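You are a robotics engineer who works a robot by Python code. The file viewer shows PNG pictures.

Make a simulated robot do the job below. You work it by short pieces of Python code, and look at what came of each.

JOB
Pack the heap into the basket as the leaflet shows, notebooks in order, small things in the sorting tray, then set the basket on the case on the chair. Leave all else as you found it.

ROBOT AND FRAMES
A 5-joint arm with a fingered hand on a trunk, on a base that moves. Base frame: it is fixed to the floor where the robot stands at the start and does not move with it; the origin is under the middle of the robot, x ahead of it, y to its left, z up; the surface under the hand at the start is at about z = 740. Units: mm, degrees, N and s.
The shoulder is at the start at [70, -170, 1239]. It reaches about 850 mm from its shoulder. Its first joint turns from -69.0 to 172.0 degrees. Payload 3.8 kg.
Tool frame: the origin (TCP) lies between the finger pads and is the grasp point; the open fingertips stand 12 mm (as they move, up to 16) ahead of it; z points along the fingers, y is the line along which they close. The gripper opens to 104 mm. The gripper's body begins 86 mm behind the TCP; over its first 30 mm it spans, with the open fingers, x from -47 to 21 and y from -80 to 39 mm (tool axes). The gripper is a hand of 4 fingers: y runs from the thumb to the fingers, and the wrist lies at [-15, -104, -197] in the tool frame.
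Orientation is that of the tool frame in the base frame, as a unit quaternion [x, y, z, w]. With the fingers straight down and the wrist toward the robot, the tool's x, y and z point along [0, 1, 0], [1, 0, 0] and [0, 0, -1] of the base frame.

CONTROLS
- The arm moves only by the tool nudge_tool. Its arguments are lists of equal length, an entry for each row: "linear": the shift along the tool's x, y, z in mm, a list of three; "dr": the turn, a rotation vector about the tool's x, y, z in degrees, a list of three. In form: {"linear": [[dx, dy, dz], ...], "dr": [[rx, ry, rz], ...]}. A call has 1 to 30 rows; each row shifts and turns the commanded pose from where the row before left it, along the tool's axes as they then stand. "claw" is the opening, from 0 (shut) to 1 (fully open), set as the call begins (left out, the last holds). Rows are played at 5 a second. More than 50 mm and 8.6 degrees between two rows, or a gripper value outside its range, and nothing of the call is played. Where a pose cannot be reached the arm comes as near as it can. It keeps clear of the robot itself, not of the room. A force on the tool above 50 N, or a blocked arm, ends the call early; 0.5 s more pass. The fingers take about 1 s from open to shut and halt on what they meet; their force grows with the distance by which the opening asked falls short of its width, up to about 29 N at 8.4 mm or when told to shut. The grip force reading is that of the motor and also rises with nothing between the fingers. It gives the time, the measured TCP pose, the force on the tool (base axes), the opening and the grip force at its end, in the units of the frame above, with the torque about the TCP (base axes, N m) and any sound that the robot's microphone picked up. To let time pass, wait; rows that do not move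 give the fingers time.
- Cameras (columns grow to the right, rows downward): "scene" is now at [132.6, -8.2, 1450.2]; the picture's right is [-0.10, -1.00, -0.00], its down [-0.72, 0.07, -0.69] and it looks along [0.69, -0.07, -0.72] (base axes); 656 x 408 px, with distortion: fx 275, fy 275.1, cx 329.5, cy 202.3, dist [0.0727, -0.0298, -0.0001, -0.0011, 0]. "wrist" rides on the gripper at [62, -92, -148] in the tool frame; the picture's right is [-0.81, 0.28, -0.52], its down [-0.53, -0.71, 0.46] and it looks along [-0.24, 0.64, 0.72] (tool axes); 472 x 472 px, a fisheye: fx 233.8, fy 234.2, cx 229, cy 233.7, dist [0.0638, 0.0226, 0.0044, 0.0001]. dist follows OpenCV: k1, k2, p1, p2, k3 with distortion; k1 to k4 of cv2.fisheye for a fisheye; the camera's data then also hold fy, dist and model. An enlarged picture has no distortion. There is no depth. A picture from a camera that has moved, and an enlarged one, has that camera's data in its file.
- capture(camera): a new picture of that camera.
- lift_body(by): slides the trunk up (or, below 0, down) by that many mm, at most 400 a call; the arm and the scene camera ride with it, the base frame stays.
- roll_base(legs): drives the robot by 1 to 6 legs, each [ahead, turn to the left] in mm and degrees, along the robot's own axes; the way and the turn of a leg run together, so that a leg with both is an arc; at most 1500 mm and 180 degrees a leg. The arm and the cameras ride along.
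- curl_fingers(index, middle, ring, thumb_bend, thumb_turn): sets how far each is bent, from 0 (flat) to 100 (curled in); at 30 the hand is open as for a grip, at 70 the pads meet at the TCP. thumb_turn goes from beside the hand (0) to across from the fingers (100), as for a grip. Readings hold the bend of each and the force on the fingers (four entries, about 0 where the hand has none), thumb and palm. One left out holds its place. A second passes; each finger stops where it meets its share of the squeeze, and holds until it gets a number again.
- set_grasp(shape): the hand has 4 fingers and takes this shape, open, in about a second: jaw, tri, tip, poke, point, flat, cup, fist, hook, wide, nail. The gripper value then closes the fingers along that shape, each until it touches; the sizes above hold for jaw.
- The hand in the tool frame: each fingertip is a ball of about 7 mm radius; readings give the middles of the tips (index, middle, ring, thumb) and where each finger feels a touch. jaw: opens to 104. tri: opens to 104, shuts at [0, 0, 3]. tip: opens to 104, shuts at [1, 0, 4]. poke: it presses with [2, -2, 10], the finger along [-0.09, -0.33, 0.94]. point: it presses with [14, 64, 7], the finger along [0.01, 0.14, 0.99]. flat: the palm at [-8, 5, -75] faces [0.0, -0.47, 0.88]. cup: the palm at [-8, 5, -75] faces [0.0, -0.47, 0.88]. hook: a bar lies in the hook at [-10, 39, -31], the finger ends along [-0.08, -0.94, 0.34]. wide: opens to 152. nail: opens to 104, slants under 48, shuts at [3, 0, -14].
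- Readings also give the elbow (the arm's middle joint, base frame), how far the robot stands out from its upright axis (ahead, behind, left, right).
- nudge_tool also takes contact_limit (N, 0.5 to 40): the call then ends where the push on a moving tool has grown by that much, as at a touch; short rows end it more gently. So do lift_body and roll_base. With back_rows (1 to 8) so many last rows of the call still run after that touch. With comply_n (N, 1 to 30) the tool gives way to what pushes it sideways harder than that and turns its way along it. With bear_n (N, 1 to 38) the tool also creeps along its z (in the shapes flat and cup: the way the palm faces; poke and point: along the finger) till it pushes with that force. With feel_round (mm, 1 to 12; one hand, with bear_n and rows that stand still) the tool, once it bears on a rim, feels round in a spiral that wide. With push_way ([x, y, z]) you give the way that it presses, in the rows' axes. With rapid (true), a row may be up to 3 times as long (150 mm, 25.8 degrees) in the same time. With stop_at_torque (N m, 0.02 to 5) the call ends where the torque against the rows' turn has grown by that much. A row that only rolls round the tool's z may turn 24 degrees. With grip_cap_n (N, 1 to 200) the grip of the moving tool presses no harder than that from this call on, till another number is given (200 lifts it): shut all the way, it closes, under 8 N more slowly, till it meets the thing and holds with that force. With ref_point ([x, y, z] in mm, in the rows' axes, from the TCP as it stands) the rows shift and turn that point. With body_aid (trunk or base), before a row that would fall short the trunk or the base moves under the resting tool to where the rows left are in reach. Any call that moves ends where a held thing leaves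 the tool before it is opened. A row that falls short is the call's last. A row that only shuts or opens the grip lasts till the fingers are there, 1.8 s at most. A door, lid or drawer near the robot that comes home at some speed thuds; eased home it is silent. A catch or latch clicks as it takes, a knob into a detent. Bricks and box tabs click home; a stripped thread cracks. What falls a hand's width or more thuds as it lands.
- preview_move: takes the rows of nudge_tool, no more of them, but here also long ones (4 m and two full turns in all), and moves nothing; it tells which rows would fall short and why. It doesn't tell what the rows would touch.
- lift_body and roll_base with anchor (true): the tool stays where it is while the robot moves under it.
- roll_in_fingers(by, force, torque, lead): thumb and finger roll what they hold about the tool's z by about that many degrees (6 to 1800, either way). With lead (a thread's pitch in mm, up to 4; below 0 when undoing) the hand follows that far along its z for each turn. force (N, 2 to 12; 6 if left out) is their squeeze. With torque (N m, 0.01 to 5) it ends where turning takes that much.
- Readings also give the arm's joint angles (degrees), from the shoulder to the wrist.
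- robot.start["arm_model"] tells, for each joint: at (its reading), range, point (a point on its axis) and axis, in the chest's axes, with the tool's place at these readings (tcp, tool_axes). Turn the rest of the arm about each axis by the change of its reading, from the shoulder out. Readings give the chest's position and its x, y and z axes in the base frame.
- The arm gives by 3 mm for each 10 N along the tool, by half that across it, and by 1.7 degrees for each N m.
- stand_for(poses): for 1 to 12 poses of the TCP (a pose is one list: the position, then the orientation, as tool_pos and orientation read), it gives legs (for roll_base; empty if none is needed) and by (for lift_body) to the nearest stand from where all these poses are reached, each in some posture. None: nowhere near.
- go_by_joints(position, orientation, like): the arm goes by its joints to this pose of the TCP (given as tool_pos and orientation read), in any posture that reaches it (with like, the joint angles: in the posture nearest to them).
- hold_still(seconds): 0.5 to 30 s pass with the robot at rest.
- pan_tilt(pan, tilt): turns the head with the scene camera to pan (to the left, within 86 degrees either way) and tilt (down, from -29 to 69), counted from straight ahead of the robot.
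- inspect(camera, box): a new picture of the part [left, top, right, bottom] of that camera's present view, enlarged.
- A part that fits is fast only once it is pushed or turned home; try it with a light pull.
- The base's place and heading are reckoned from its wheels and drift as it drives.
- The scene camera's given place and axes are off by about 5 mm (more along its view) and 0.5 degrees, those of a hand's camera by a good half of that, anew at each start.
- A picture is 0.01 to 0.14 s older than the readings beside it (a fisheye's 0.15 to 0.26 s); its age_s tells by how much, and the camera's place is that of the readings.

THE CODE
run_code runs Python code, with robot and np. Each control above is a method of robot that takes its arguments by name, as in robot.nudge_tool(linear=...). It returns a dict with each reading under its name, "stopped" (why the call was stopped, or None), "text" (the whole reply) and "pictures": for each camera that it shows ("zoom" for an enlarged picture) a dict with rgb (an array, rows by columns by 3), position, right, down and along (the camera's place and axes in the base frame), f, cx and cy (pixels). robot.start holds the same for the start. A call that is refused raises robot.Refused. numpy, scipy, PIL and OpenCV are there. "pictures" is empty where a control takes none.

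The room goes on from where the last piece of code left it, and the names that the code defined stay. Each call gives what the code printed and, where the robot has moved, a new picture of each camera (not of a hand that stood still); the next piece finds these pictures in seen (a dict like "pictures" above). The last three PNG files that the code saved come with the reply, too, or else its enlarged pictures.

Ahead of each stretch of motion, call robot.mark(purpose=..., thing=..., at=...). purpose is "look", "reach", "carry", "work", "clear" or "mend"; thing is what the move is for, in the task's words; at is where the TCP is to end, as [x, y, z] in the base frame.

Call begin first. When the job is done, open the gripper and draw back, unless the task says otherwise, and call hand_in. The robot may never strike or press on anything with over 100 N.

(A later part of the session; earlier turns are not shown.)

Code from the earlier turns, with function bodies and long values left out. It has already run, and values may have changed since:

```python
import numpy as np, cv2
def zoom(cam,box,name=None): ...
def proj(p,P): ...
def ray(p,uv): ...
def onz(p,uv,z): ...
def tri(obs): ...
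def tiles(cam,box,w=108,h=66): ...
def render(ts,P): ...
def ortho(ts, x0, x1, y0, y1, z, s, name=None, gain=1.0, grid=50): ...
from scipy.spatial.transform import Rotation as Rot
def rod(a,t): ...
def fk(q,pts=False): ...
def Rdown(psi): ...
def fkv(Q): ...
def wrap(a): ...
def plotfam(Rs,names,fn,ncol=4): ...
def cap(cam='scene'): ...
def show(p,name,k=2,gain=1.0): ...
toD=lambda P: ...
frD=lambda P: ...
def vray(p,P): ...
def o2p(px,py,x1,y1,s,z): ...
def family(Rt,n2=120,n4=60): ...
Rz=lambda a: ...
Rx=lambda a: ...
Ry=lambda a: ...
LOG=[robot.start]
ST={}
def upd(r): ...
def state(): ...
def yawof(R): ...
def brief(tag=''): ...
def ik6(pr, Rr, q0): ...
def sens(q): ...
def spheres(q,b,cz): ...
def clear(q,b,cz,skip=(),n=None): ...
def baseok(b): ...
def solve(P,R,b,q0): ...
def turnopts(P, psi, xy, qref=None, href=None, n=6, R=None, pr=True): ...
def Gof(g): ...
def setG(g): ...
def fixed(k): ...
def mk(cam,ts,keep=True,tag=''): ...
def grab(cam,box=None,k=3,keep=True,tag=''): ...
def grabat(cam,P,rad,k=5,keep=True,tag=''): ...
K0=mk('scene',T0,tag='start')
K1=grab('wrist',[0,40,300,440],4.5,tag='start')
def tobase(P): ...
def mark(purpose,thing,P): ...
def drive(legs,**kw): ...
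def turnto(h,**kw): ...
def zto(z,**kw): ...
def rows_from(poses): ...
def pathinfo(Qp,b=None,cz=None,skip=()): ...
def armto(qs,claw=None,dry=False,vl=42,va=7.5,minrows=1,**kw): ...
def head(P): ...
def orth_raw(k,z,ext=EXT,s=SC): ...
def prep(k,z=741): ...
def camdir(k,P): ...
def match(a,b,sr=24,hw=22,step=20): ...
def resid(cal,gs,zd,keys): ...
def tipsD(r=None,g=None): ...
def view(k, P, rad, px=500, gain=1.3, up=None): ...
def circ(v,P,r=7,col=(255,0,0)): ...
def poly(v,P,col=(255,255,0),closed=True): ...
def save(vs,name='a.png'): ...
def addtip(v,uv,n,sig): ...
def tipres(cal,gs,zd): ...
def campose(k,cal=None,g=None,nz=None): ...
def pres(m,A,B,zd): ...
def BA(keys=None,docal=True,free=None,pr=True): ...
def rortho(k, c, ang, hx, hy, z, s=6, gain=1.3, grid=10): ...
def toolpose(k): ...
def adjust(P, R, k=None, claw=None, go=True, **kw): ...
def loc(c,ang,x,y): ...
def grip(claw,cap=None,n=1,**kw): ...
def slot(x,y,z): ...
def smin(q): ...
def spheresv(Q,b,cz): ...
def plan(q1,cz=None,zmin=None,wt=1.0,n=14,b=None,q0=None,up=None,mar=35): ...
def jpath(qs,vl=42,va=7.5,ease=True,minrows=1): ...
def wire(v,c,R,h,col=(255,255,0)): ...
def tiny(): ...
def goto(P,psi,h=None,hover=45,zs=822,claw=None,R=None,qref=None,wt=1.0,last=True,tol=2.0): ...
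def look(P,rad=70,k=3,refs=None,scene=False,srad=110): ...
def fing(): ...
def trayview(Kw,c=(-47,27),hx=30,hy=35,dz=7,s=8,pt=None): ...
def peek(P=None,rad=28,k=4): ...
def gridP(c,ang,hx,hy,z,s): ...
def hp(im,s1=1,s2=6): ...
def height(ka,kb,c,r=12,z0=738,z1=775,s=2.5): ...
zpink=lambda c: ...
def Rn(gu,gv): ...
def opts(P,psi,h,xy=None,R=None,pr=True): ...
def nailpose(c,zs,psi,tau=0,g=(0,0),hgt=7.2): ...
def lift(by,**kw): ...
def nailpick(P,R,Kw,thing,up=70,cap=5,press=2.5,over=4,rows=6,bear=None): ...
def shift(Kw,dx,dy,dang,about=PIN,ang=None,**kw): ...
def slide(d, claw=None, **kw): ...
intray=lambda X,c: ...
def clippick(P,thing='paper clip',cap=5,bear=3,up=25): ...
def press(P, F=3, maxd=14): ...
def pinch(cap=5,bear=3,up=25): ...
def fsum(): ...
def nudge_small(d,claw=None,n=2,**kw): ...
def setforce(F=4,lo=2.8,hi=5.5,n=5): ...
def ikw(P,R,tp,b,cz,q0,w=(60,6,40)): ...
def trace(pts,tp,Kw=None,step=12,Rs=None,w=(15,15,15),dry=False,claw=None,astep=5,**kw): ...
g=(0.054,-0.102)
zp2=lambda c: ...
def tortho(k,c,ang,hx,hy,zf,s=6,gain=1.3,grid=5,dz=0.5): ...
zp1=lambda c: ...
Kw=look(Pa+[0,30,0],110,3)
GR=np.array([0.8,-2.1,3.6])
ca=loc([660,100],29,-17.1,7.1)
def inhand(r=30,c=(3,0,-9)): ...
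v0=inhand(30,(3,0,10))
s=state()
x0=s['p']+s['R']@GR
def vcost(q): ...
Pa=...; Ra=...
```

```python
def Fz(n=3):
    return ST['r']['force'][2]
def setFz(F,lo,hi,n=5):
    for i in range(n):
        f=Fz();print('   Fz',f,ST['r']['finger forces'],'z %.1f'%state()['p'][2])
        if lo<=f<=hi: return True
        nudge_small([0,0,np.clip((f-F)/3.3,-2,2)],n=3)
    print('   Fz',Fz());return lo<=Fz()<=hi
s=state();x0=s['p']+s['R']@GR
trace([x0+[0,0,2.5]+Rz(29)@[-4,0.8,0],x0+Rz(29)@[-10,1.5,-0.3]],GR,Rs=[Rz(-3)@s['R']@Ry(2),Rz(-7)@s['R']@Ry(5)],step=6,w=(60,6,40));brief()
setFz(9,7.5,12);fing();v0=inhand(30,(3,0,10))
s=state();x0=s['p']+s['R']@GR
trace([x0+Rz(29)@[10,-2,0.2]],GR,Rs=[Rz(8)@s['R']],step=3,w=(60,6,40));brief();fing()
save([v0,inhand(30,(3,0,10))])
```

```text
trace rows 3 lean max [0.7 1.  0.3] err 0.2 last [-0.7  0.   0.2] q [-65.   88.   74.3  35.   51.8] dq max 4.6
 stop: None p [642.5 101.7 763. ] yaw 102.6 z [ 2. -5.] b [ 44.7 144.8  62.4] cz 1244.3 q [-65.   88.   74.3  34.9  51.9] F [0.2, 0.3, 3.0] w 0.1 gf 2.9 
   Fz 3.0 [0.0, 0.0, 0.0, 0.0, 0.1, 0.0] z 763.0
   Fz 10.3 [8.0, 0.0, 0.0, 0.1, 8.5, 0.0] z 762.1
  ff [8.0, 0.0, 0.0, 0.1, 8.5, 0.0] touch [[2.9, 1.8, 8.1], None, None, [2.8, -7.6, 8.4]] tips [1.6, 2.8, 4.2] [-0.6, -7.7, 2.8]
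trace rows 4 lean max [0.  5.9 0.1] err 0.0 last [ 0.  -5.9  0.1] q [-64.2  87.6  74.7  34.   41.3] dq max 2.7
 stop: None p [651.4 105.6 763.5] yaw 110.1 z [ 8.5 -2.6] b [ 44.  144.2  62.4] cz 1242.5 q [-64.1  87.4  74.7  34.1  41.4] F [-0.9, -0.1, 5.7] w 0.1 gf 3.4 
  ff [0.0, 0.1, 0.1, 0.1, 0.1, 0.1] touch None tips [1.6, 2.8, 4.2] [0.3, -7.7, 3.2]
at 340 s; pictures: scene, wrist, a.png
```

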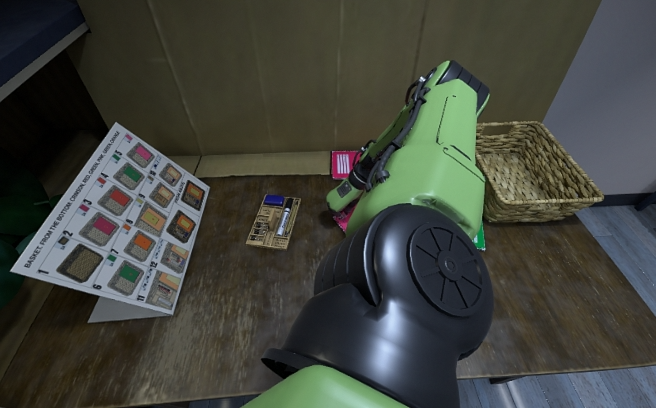

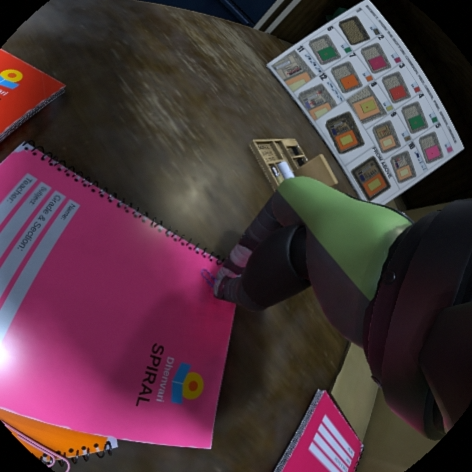

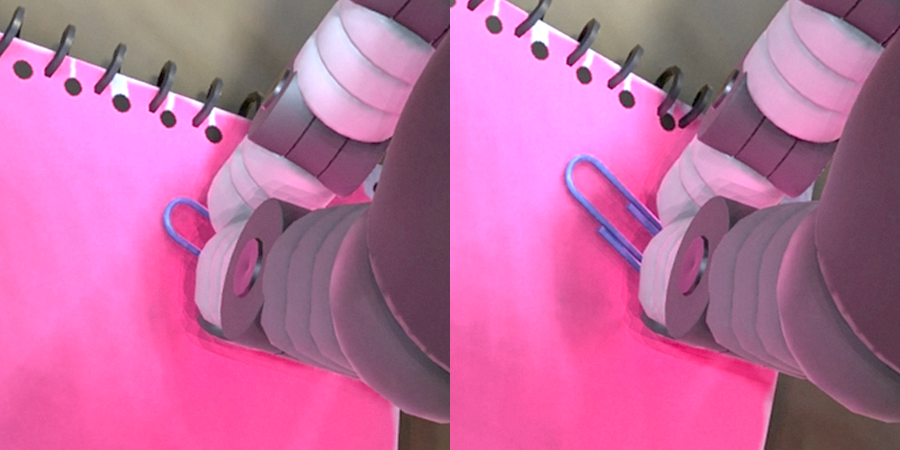

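```python
mark('mend','paper clip',[628,158,790])
lift(30);grip(1.0,n=4);fing()
TH=np.array(ST['r']['fingertips'][3]);SLP=TH.copy()
Kw=look([645,110,755],110,3)
k=peek([648,100,758],40,4);k['i']=Kw['i']
save([tortho(k,[660,100],29,40,45,zp1)])
ca=loc([660,100],29,-18,7.5)
for y in (85,95,105):
    Ra=Rdown(y);print(y,solve(np.r_[ca,762.3]-Ra@TH,Ra,state()['b'],state()['q']))
```

```text
ff [0.0, 0.0, 0.0, 0.0, 0.0, 0.1] touch None tips [0.7, 59.3, 2.4] [-0.1, -58.8, 1.4]
look [56, 3, 30] G [1.97, -0.91, -0.43] nz [-0.1 -0.5 -0. ] tool [651.1 103.  791.6] 110.1
85 (array([-56.8,  83.4,  80.9,  22.6,  64.8]), np.float64(1241.8712479247743), np.float64(1.729618623844931e-11))
95 (array([-58.9,  86.2,  80. ,  28.9,  58.9]), np.float64(1235.12474910026), np.float64(7.597071442603077e-14))
105 (array([-61.3,  89.2,  79.2,  34.8,  52.8]), np.float64(1229.034000371883), np.float64(1.534533385856605e-11))
at 352 s; pictures: scene, wrist, a.png
```

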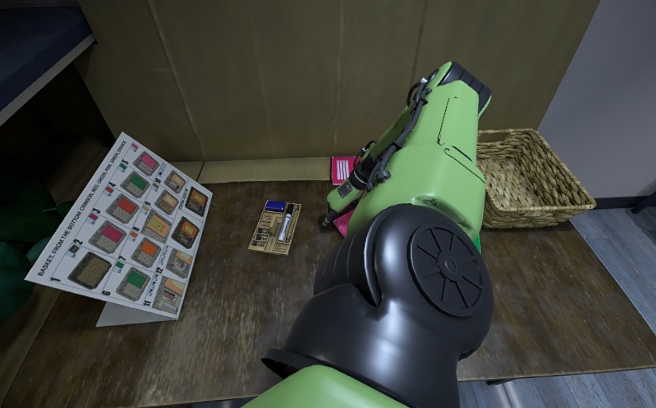

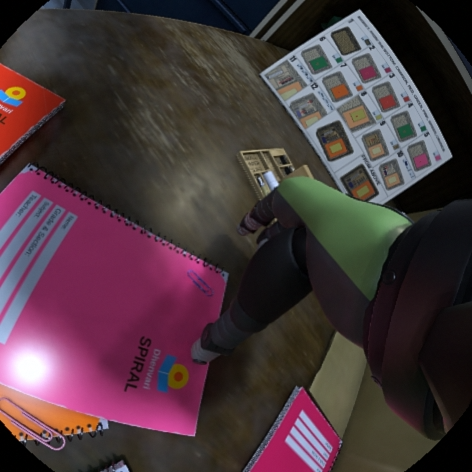

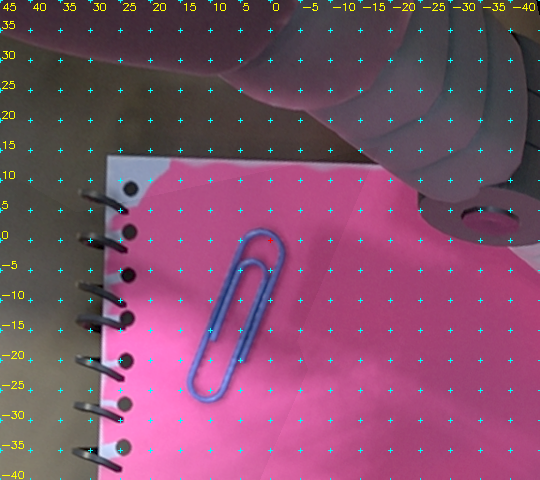

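```python
ca=loc([660,100],29,-19.5,8.2);Ra=Rdown(92)@Ry(6)@Rx(2);print(Ra[2]);Pa=np.r_[ca,761.8]-Ra@TH
mark('work','paper clip',Pa)
adjust(Pa,Ra,Kw);zto(Pa[2]);brief();fing()
def pinkview(z=-3.5,c=(650,100)):
    k=peek([c[0],c[1],756],40,4);return tortho(k,[660,100],29,40,45,lambda c:zp1(c)+z)
v0=pinkview()
s=state();x0=s['p']+s['R']@TH
trace([x0+Rz(29)@[4,-11,1.0]],TH,Rs=[Rz(16)@s['R']],step=3,w=(60,10,40));brief();fing()
save([v0,pinkview()])
```

```text
[ 0.1 -0.  -1. ]
adjust [-14.4  53.5 -29.8] rot [  0.8  13.7 -18.6] dq [ 3.4  3.   3.2 -0.9 26.9] dz 21.9 e 0.00
rows 5 z 792..814 tilt max 9 clear (52, 'desk', 12)
 stop: None p [637.5 156.6 760.6] yaw 92.4 z [-5.7 -2.3] b [ 45.9 145.1  62.4] cz 1221.4 q [-60.7  90.4  77.9  33.   67.8] F [0.1, -0.5, 0.3] w 94.0 gf 0.1 
  ff [0.0, 0.0, 0.0, 0.0, 0.1, 0.0] touch None tips [0.7, 59.3, 2.4] [-0.1, -58.8, 1.4]
trace rows 4 lean max [0.  3.6 0. ] err 0.1 last [ 0.  -3.6  0. ] q [-63.9  93.1  76.7  39.1  53.8] dq max 3.5
 stop: None p [630.2 147.3 761.8] yaw 108.6 z [-1.9 -2.5] b [ 45.  145.3  62.4] cz 1219.6 q [-63.9  93.1  76.3  39.9  54. ] F [0.0, -0.4, -0.7] w 94.0 gf 0.0 
  ff [0.0, 0.0, 0.1, 0.0, 0.1, 0.0] touch None tips [0.7, 59.3, 2.4] [-0.1, -58.8, 1.4]
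at 361 s; pictures: scene, wrist, a.png
```

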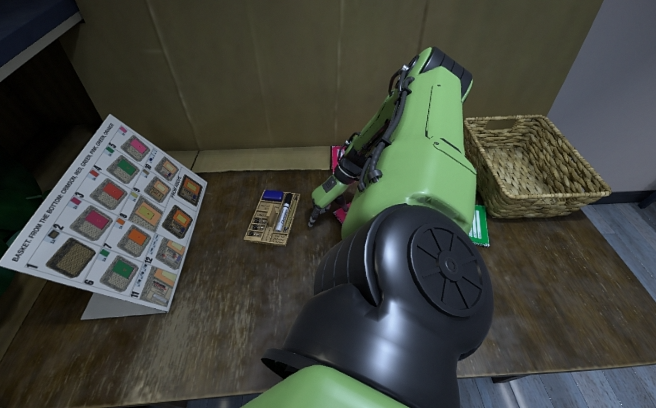

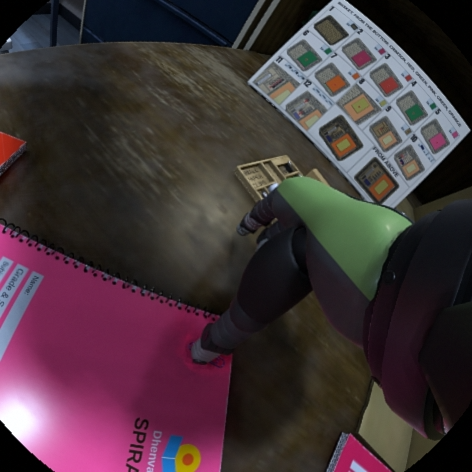

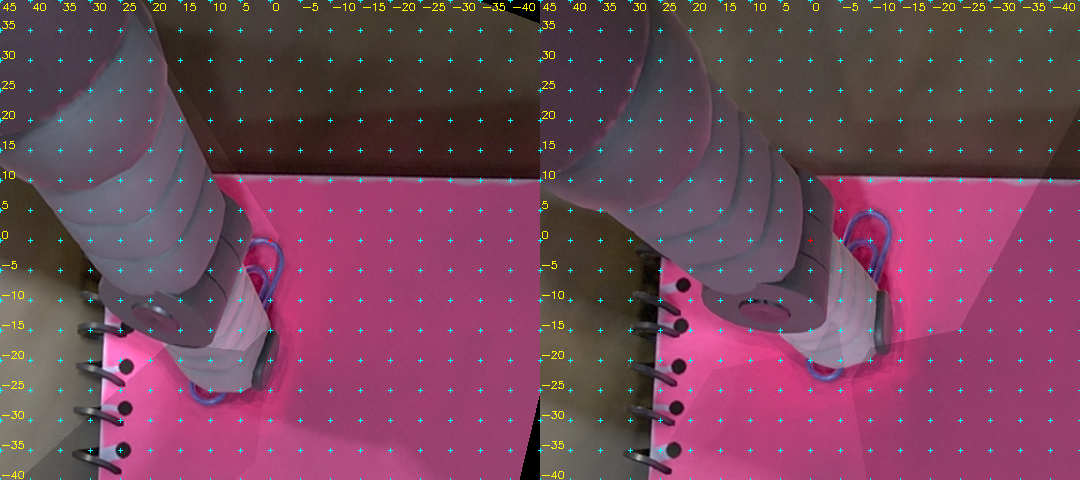

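```python
s=state();x0=s['p']+s['R']@TH
trace([x0+Rz(29)@[0,-26,2.3],x0+Rz(29)@[11,-28,2.8]],TH,Rs=[Rz(5)@s['R'],Rz(6)@s['R']],step=5,w=(60,10,40));brief();fing()
k=peek([672,72,758],40,4);save([tortho(k,[660,100],29,35,70,lambda c:zp1(c)-4.5)])
```

```text
trace rows 9 lean max [0.9 3.7 0.7] err 0.2 last [ 0.  -3.7  0. ] q [-64.7  92.4  71.5  44.9  45.9] dq max 1.1
 stop: None p [647.9 125.7 763.9] yaw 114.3 z [ 1.9 -1.6] b [ 45.  145.4  62.4] cz 1220.0 q [-64.9  92.5  71.8  44.3  46.1] F [-0.8, -1.0, 0.1] w 94.0 gf 0.0 
  ff [0.1, 0.2, 0.0, 0.0, 0.0, 0.1] touch None tips [0.7, 59.3, 2.4] [-0.1, -58.8, 1.4]
at 367 s; pictures: scene, wrist, a.png
```

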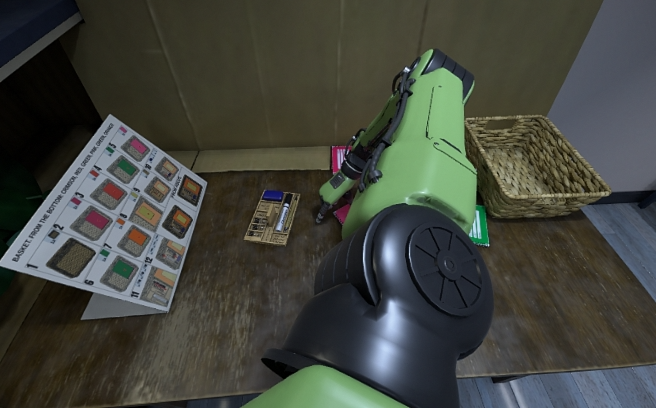

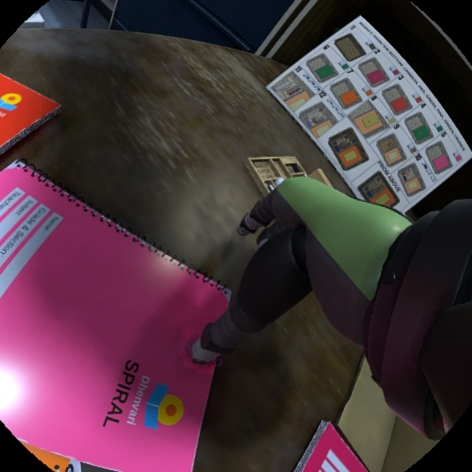

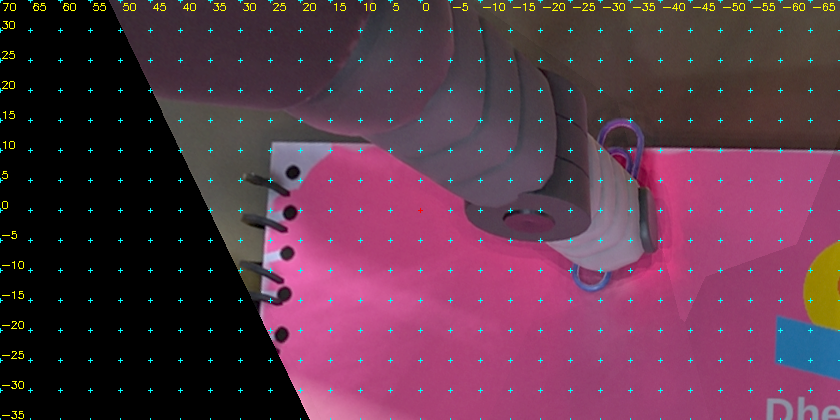

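```python
s=state();x0=s['p']+s['R']@TH
trace([x0+Rz(29)@[6.8,-1,0.2],x0+Rz(29)@[6.8,-1,10]],TH,step=[2.5,4],w=(60,10,40));brief()
lift(25)
Kw=look([660,110,750],110,3)
k=peek([685,70,760],35,5);k['i']=Kw['i'];save([tortho(k,[660,100],29,35,70,zp1)])
```

```text
trace rows 6 lean max [0.2 1.9 0.1] err 0.1 last [-0.2  1.8  0.1] q [-65.   94.1  69.7  47.5  48.6] dq max 1.4
 stop: None p [655.7 128.1 775.7] yaw 114.3 z [ 0.7 -1.8] b [ 46.1 144.5  62.4] cz 1221.4 q [-64.8  93.9  69.8  47.3  48.1] F [0.6, 0.1, 0.1] w 94.0 gf 0.0 
look [68, 0, 32] G [1.94, -0.93, -0.43] nz [-0.3 -0.2 -0. ] tool [654.  127.4 799.3] 114.4
at 378 s; pictures: scene, wrist, a.png
```

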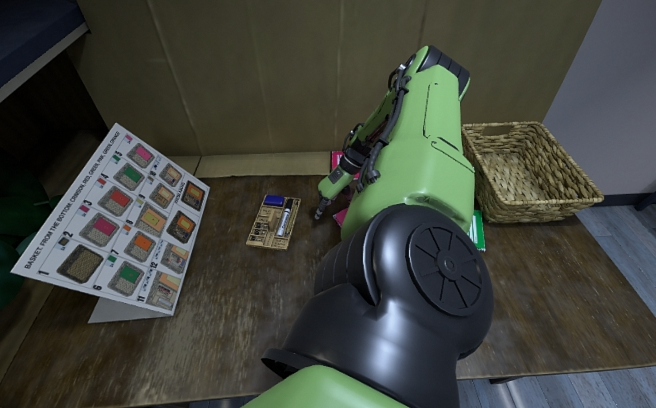

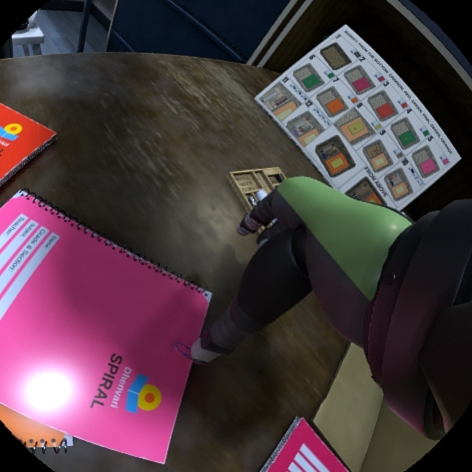

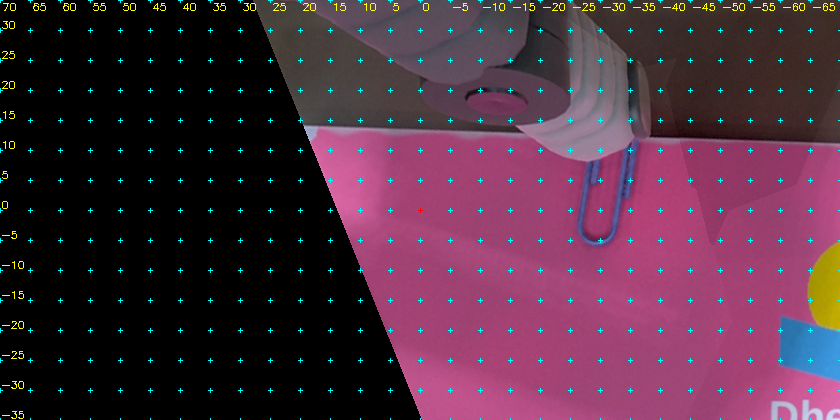

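```python
GP=np.array([0.6,-1.2,3.5]);SLP=GP.copy()
cc=loc([660,100],29,21,-34);Ra=Rn(0.02,-0.035)@Rdown(114)@Ry(-4);Pa=np.r_[cc,zp1(cc)+2.0]-Ra@GP
mark('reach','paper clip',Pa)
adjust(Pa,Ra,Kw,claw=0.16,minrows=5);zto(Pa[2]);brief();fing();v0=inhand(30,(3,0,4))
grip(0.025,4,n=6);brief();fing()
save([v0,inhand(30,(3,0,4))])
```

```text
adjust [ 40.6 -45.6 -31. ] rot [ 1.5 -4.4 -0.2] dq [  1.   -3.6 -10.5   7.4  -5.3] dz 12.8 e 0.00
rows 5 z 799..812 tilt max 5 clear (61, 'desk', 12)
 stop: None p [695.1  81.5 767.9] yaw 113.8 z [ 4.8 -0.7] b [ 46.2 144.4  62.4] cz 1200.4 q [-64.1  90.5  59.4  54.6  43.4] F [0.3, -0.2, -0.1] w 15.2 gf 0.0 
  ff [0.0, 0.1, 0.0, 0.0, 0.2, 0.0] touch None tips [1.1, 15.4, 4.6] [0.1, -16.8, 3.3]
 stop: stopped in row 4: the held thing left the tool; the commanded pose is now the measured one p [694.9  81.3 767.5] yaw 113.8 z [ 4.8 -0.7] b [ 46.4 144.4  62.4] cz 1200.4 q [-64.1  90.5  59.4  54.6  43.3] F [-0.2, -0.2, -0.5] w 3.5 gf 0.1 
  ff [0.1, 0.1, 0.0, 0.0, 0.0, 0.0] touch None tips [2.5, 8.9, 4.1] [0.4, -8.2, 3.0]
at 383 s; pictures: scene, wrist, a.png
```

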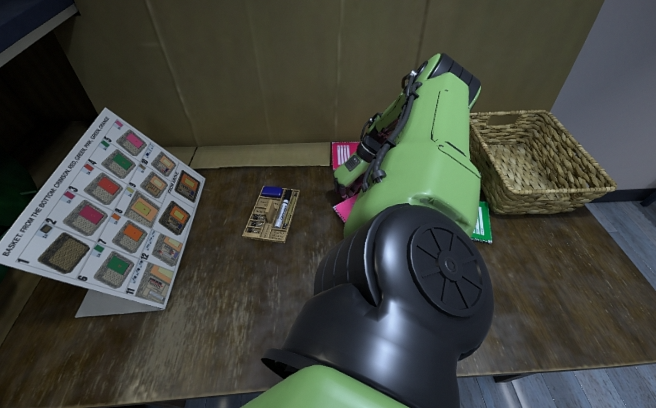

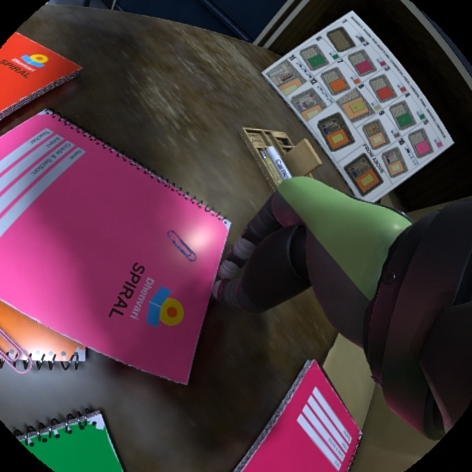

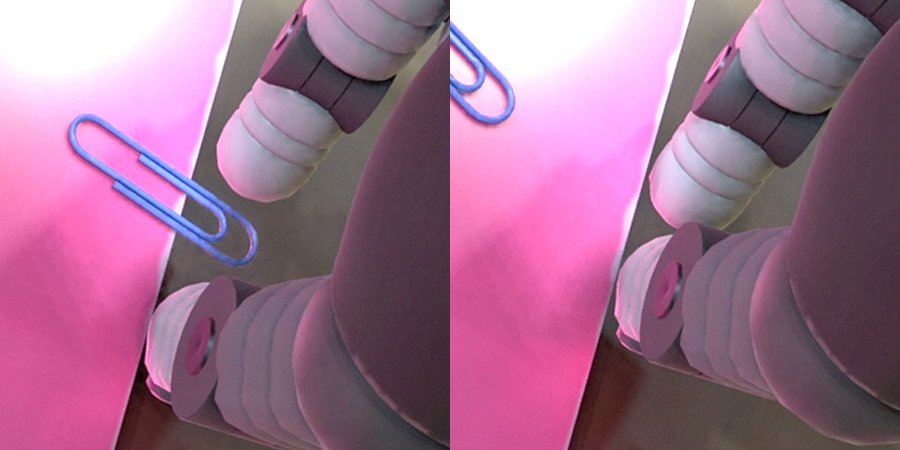

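```python
import inspect as _ins
brief()
```

```text
 stop: stopped in row 4: the held thing left the tool; the commanded pose is now the measured one p [694.9  81.3 767.5] yaw 113.8 z [ 4.8 -0.7] b [ 46.4 144.4  62.4] cz 1200.4 q [-64.1  90.5  59.4  54.6  43.3] F [-0.2, -0.2, -0.5] w 3.5 gf 0.1 
at 383 s; pictures: none, as the robot has not moved
```

```python
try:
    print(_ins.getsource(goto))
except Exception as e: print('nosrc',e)
Kw=look(np.array([660,65,757.]),rad=70)
print(type(Kw), Kw.keys() if isinstance(Kw,dict) else None)
im1=rortho(Kw,(660,65),0,60,60,757,s=6)
im0=ortho(fixed(K0),350,1000,-620,420,750,1.0,None) if False else None
save([im1],'a.png')
r=robot.capture(camera='scene'); 
from PIL import Image
Image.fromarray(r['pictures']['scene']['rgb']).resize((1312,816)).save('b.png')
r=robot.capture(camera='wrist'); 
Image.fromarray(r['pictures']['wrist']['rgb']).resize((944,944)).save('c.png')
```

```text
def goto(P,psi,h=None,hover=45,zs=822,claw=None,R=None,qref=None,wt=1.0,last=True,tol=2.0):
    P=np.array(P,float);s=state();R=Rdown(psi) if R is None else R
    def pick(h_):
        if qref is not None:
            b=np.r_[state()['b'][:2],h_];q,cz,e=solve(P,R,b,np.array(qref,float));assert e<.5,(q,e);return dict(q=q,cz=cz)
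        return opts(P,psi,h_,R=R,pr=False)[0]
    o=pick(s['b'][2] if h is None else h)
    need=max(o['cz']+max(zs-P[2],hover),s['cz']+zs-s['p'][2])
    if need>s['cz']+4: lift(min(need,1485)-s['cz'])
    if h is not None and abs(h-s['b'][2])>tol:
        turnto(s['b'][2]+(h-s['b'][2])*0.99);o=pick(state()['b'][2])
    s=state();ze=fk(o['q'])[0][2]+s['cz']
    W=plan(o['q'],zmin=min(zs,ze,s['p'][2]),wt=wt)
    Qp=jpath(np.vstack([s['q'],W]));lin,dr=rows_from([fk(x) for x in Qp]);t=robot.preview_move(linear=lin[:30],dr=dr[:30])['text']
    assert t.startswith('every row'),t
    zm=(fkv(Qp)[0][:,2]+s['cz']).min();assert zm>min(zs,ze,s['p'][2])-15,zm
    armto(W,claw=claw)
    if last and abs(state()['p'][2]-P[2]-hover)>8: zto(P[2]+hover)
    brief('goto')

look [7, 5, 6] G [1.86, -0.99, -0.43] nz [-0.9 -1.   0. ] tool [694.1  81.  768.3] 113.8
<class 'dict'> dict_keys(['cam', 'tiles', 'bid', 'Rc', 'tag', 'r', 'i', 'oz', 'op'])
at 383 s; pictures: a.png, b.png, c.png
```

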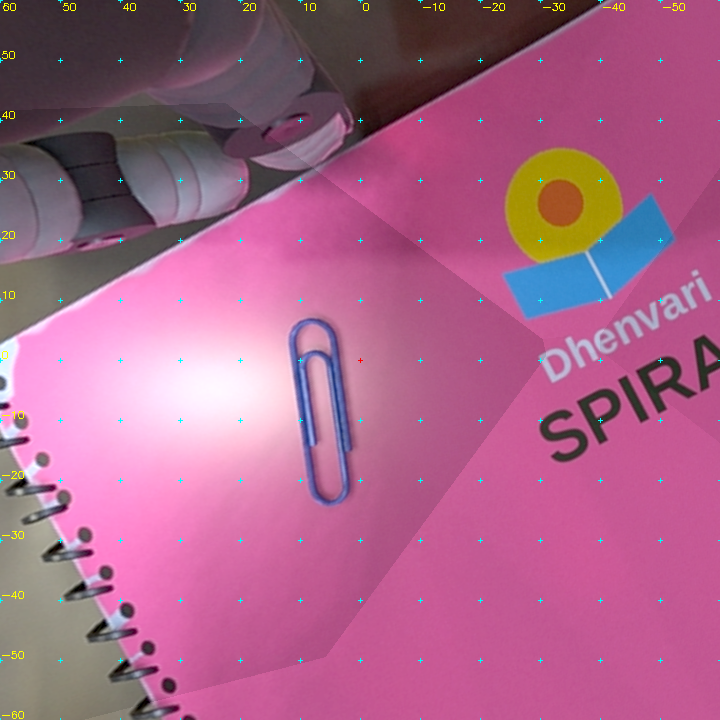

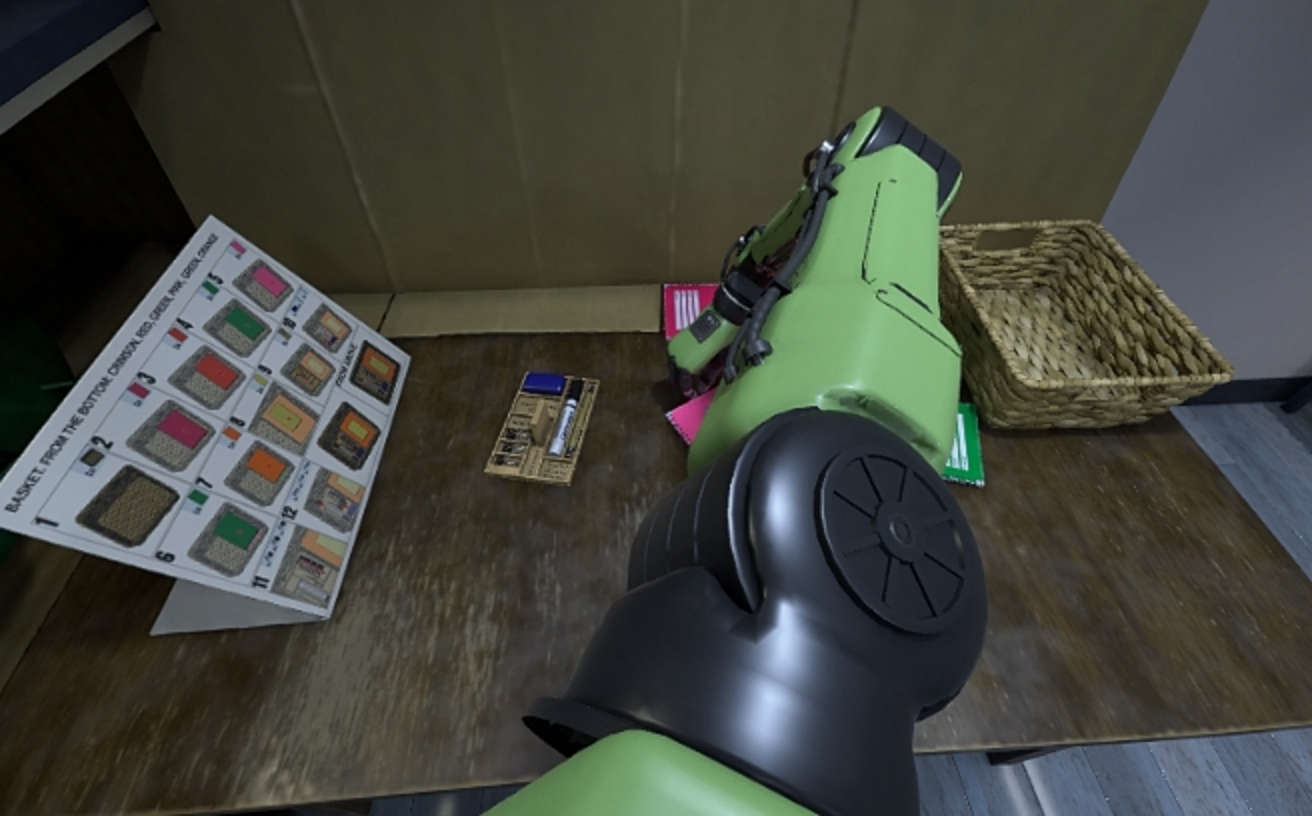

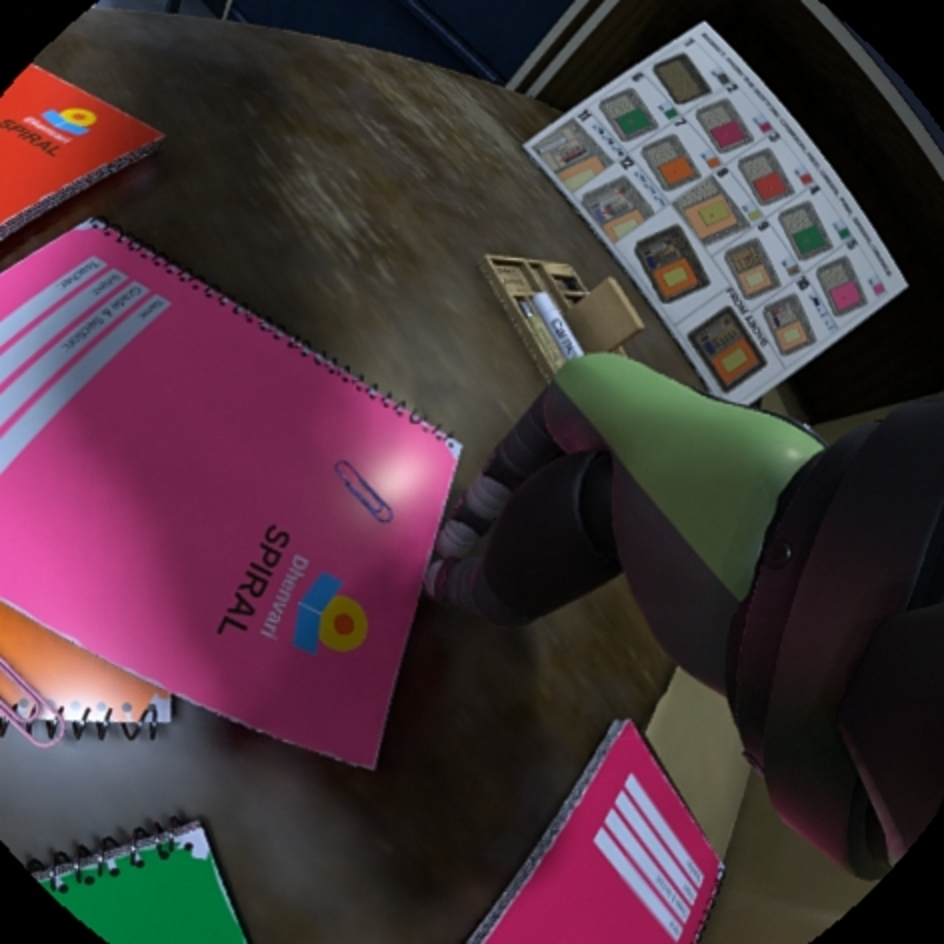

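```python
a=ortho(fixed(K0),280,1000,-640,420,752,1.2,'a.png')
b=ortho(fixed(K1),300,850,-360,160,755,2.0,'b.png')
```

```text
at 383 s; pictures: a.png, b.png
```

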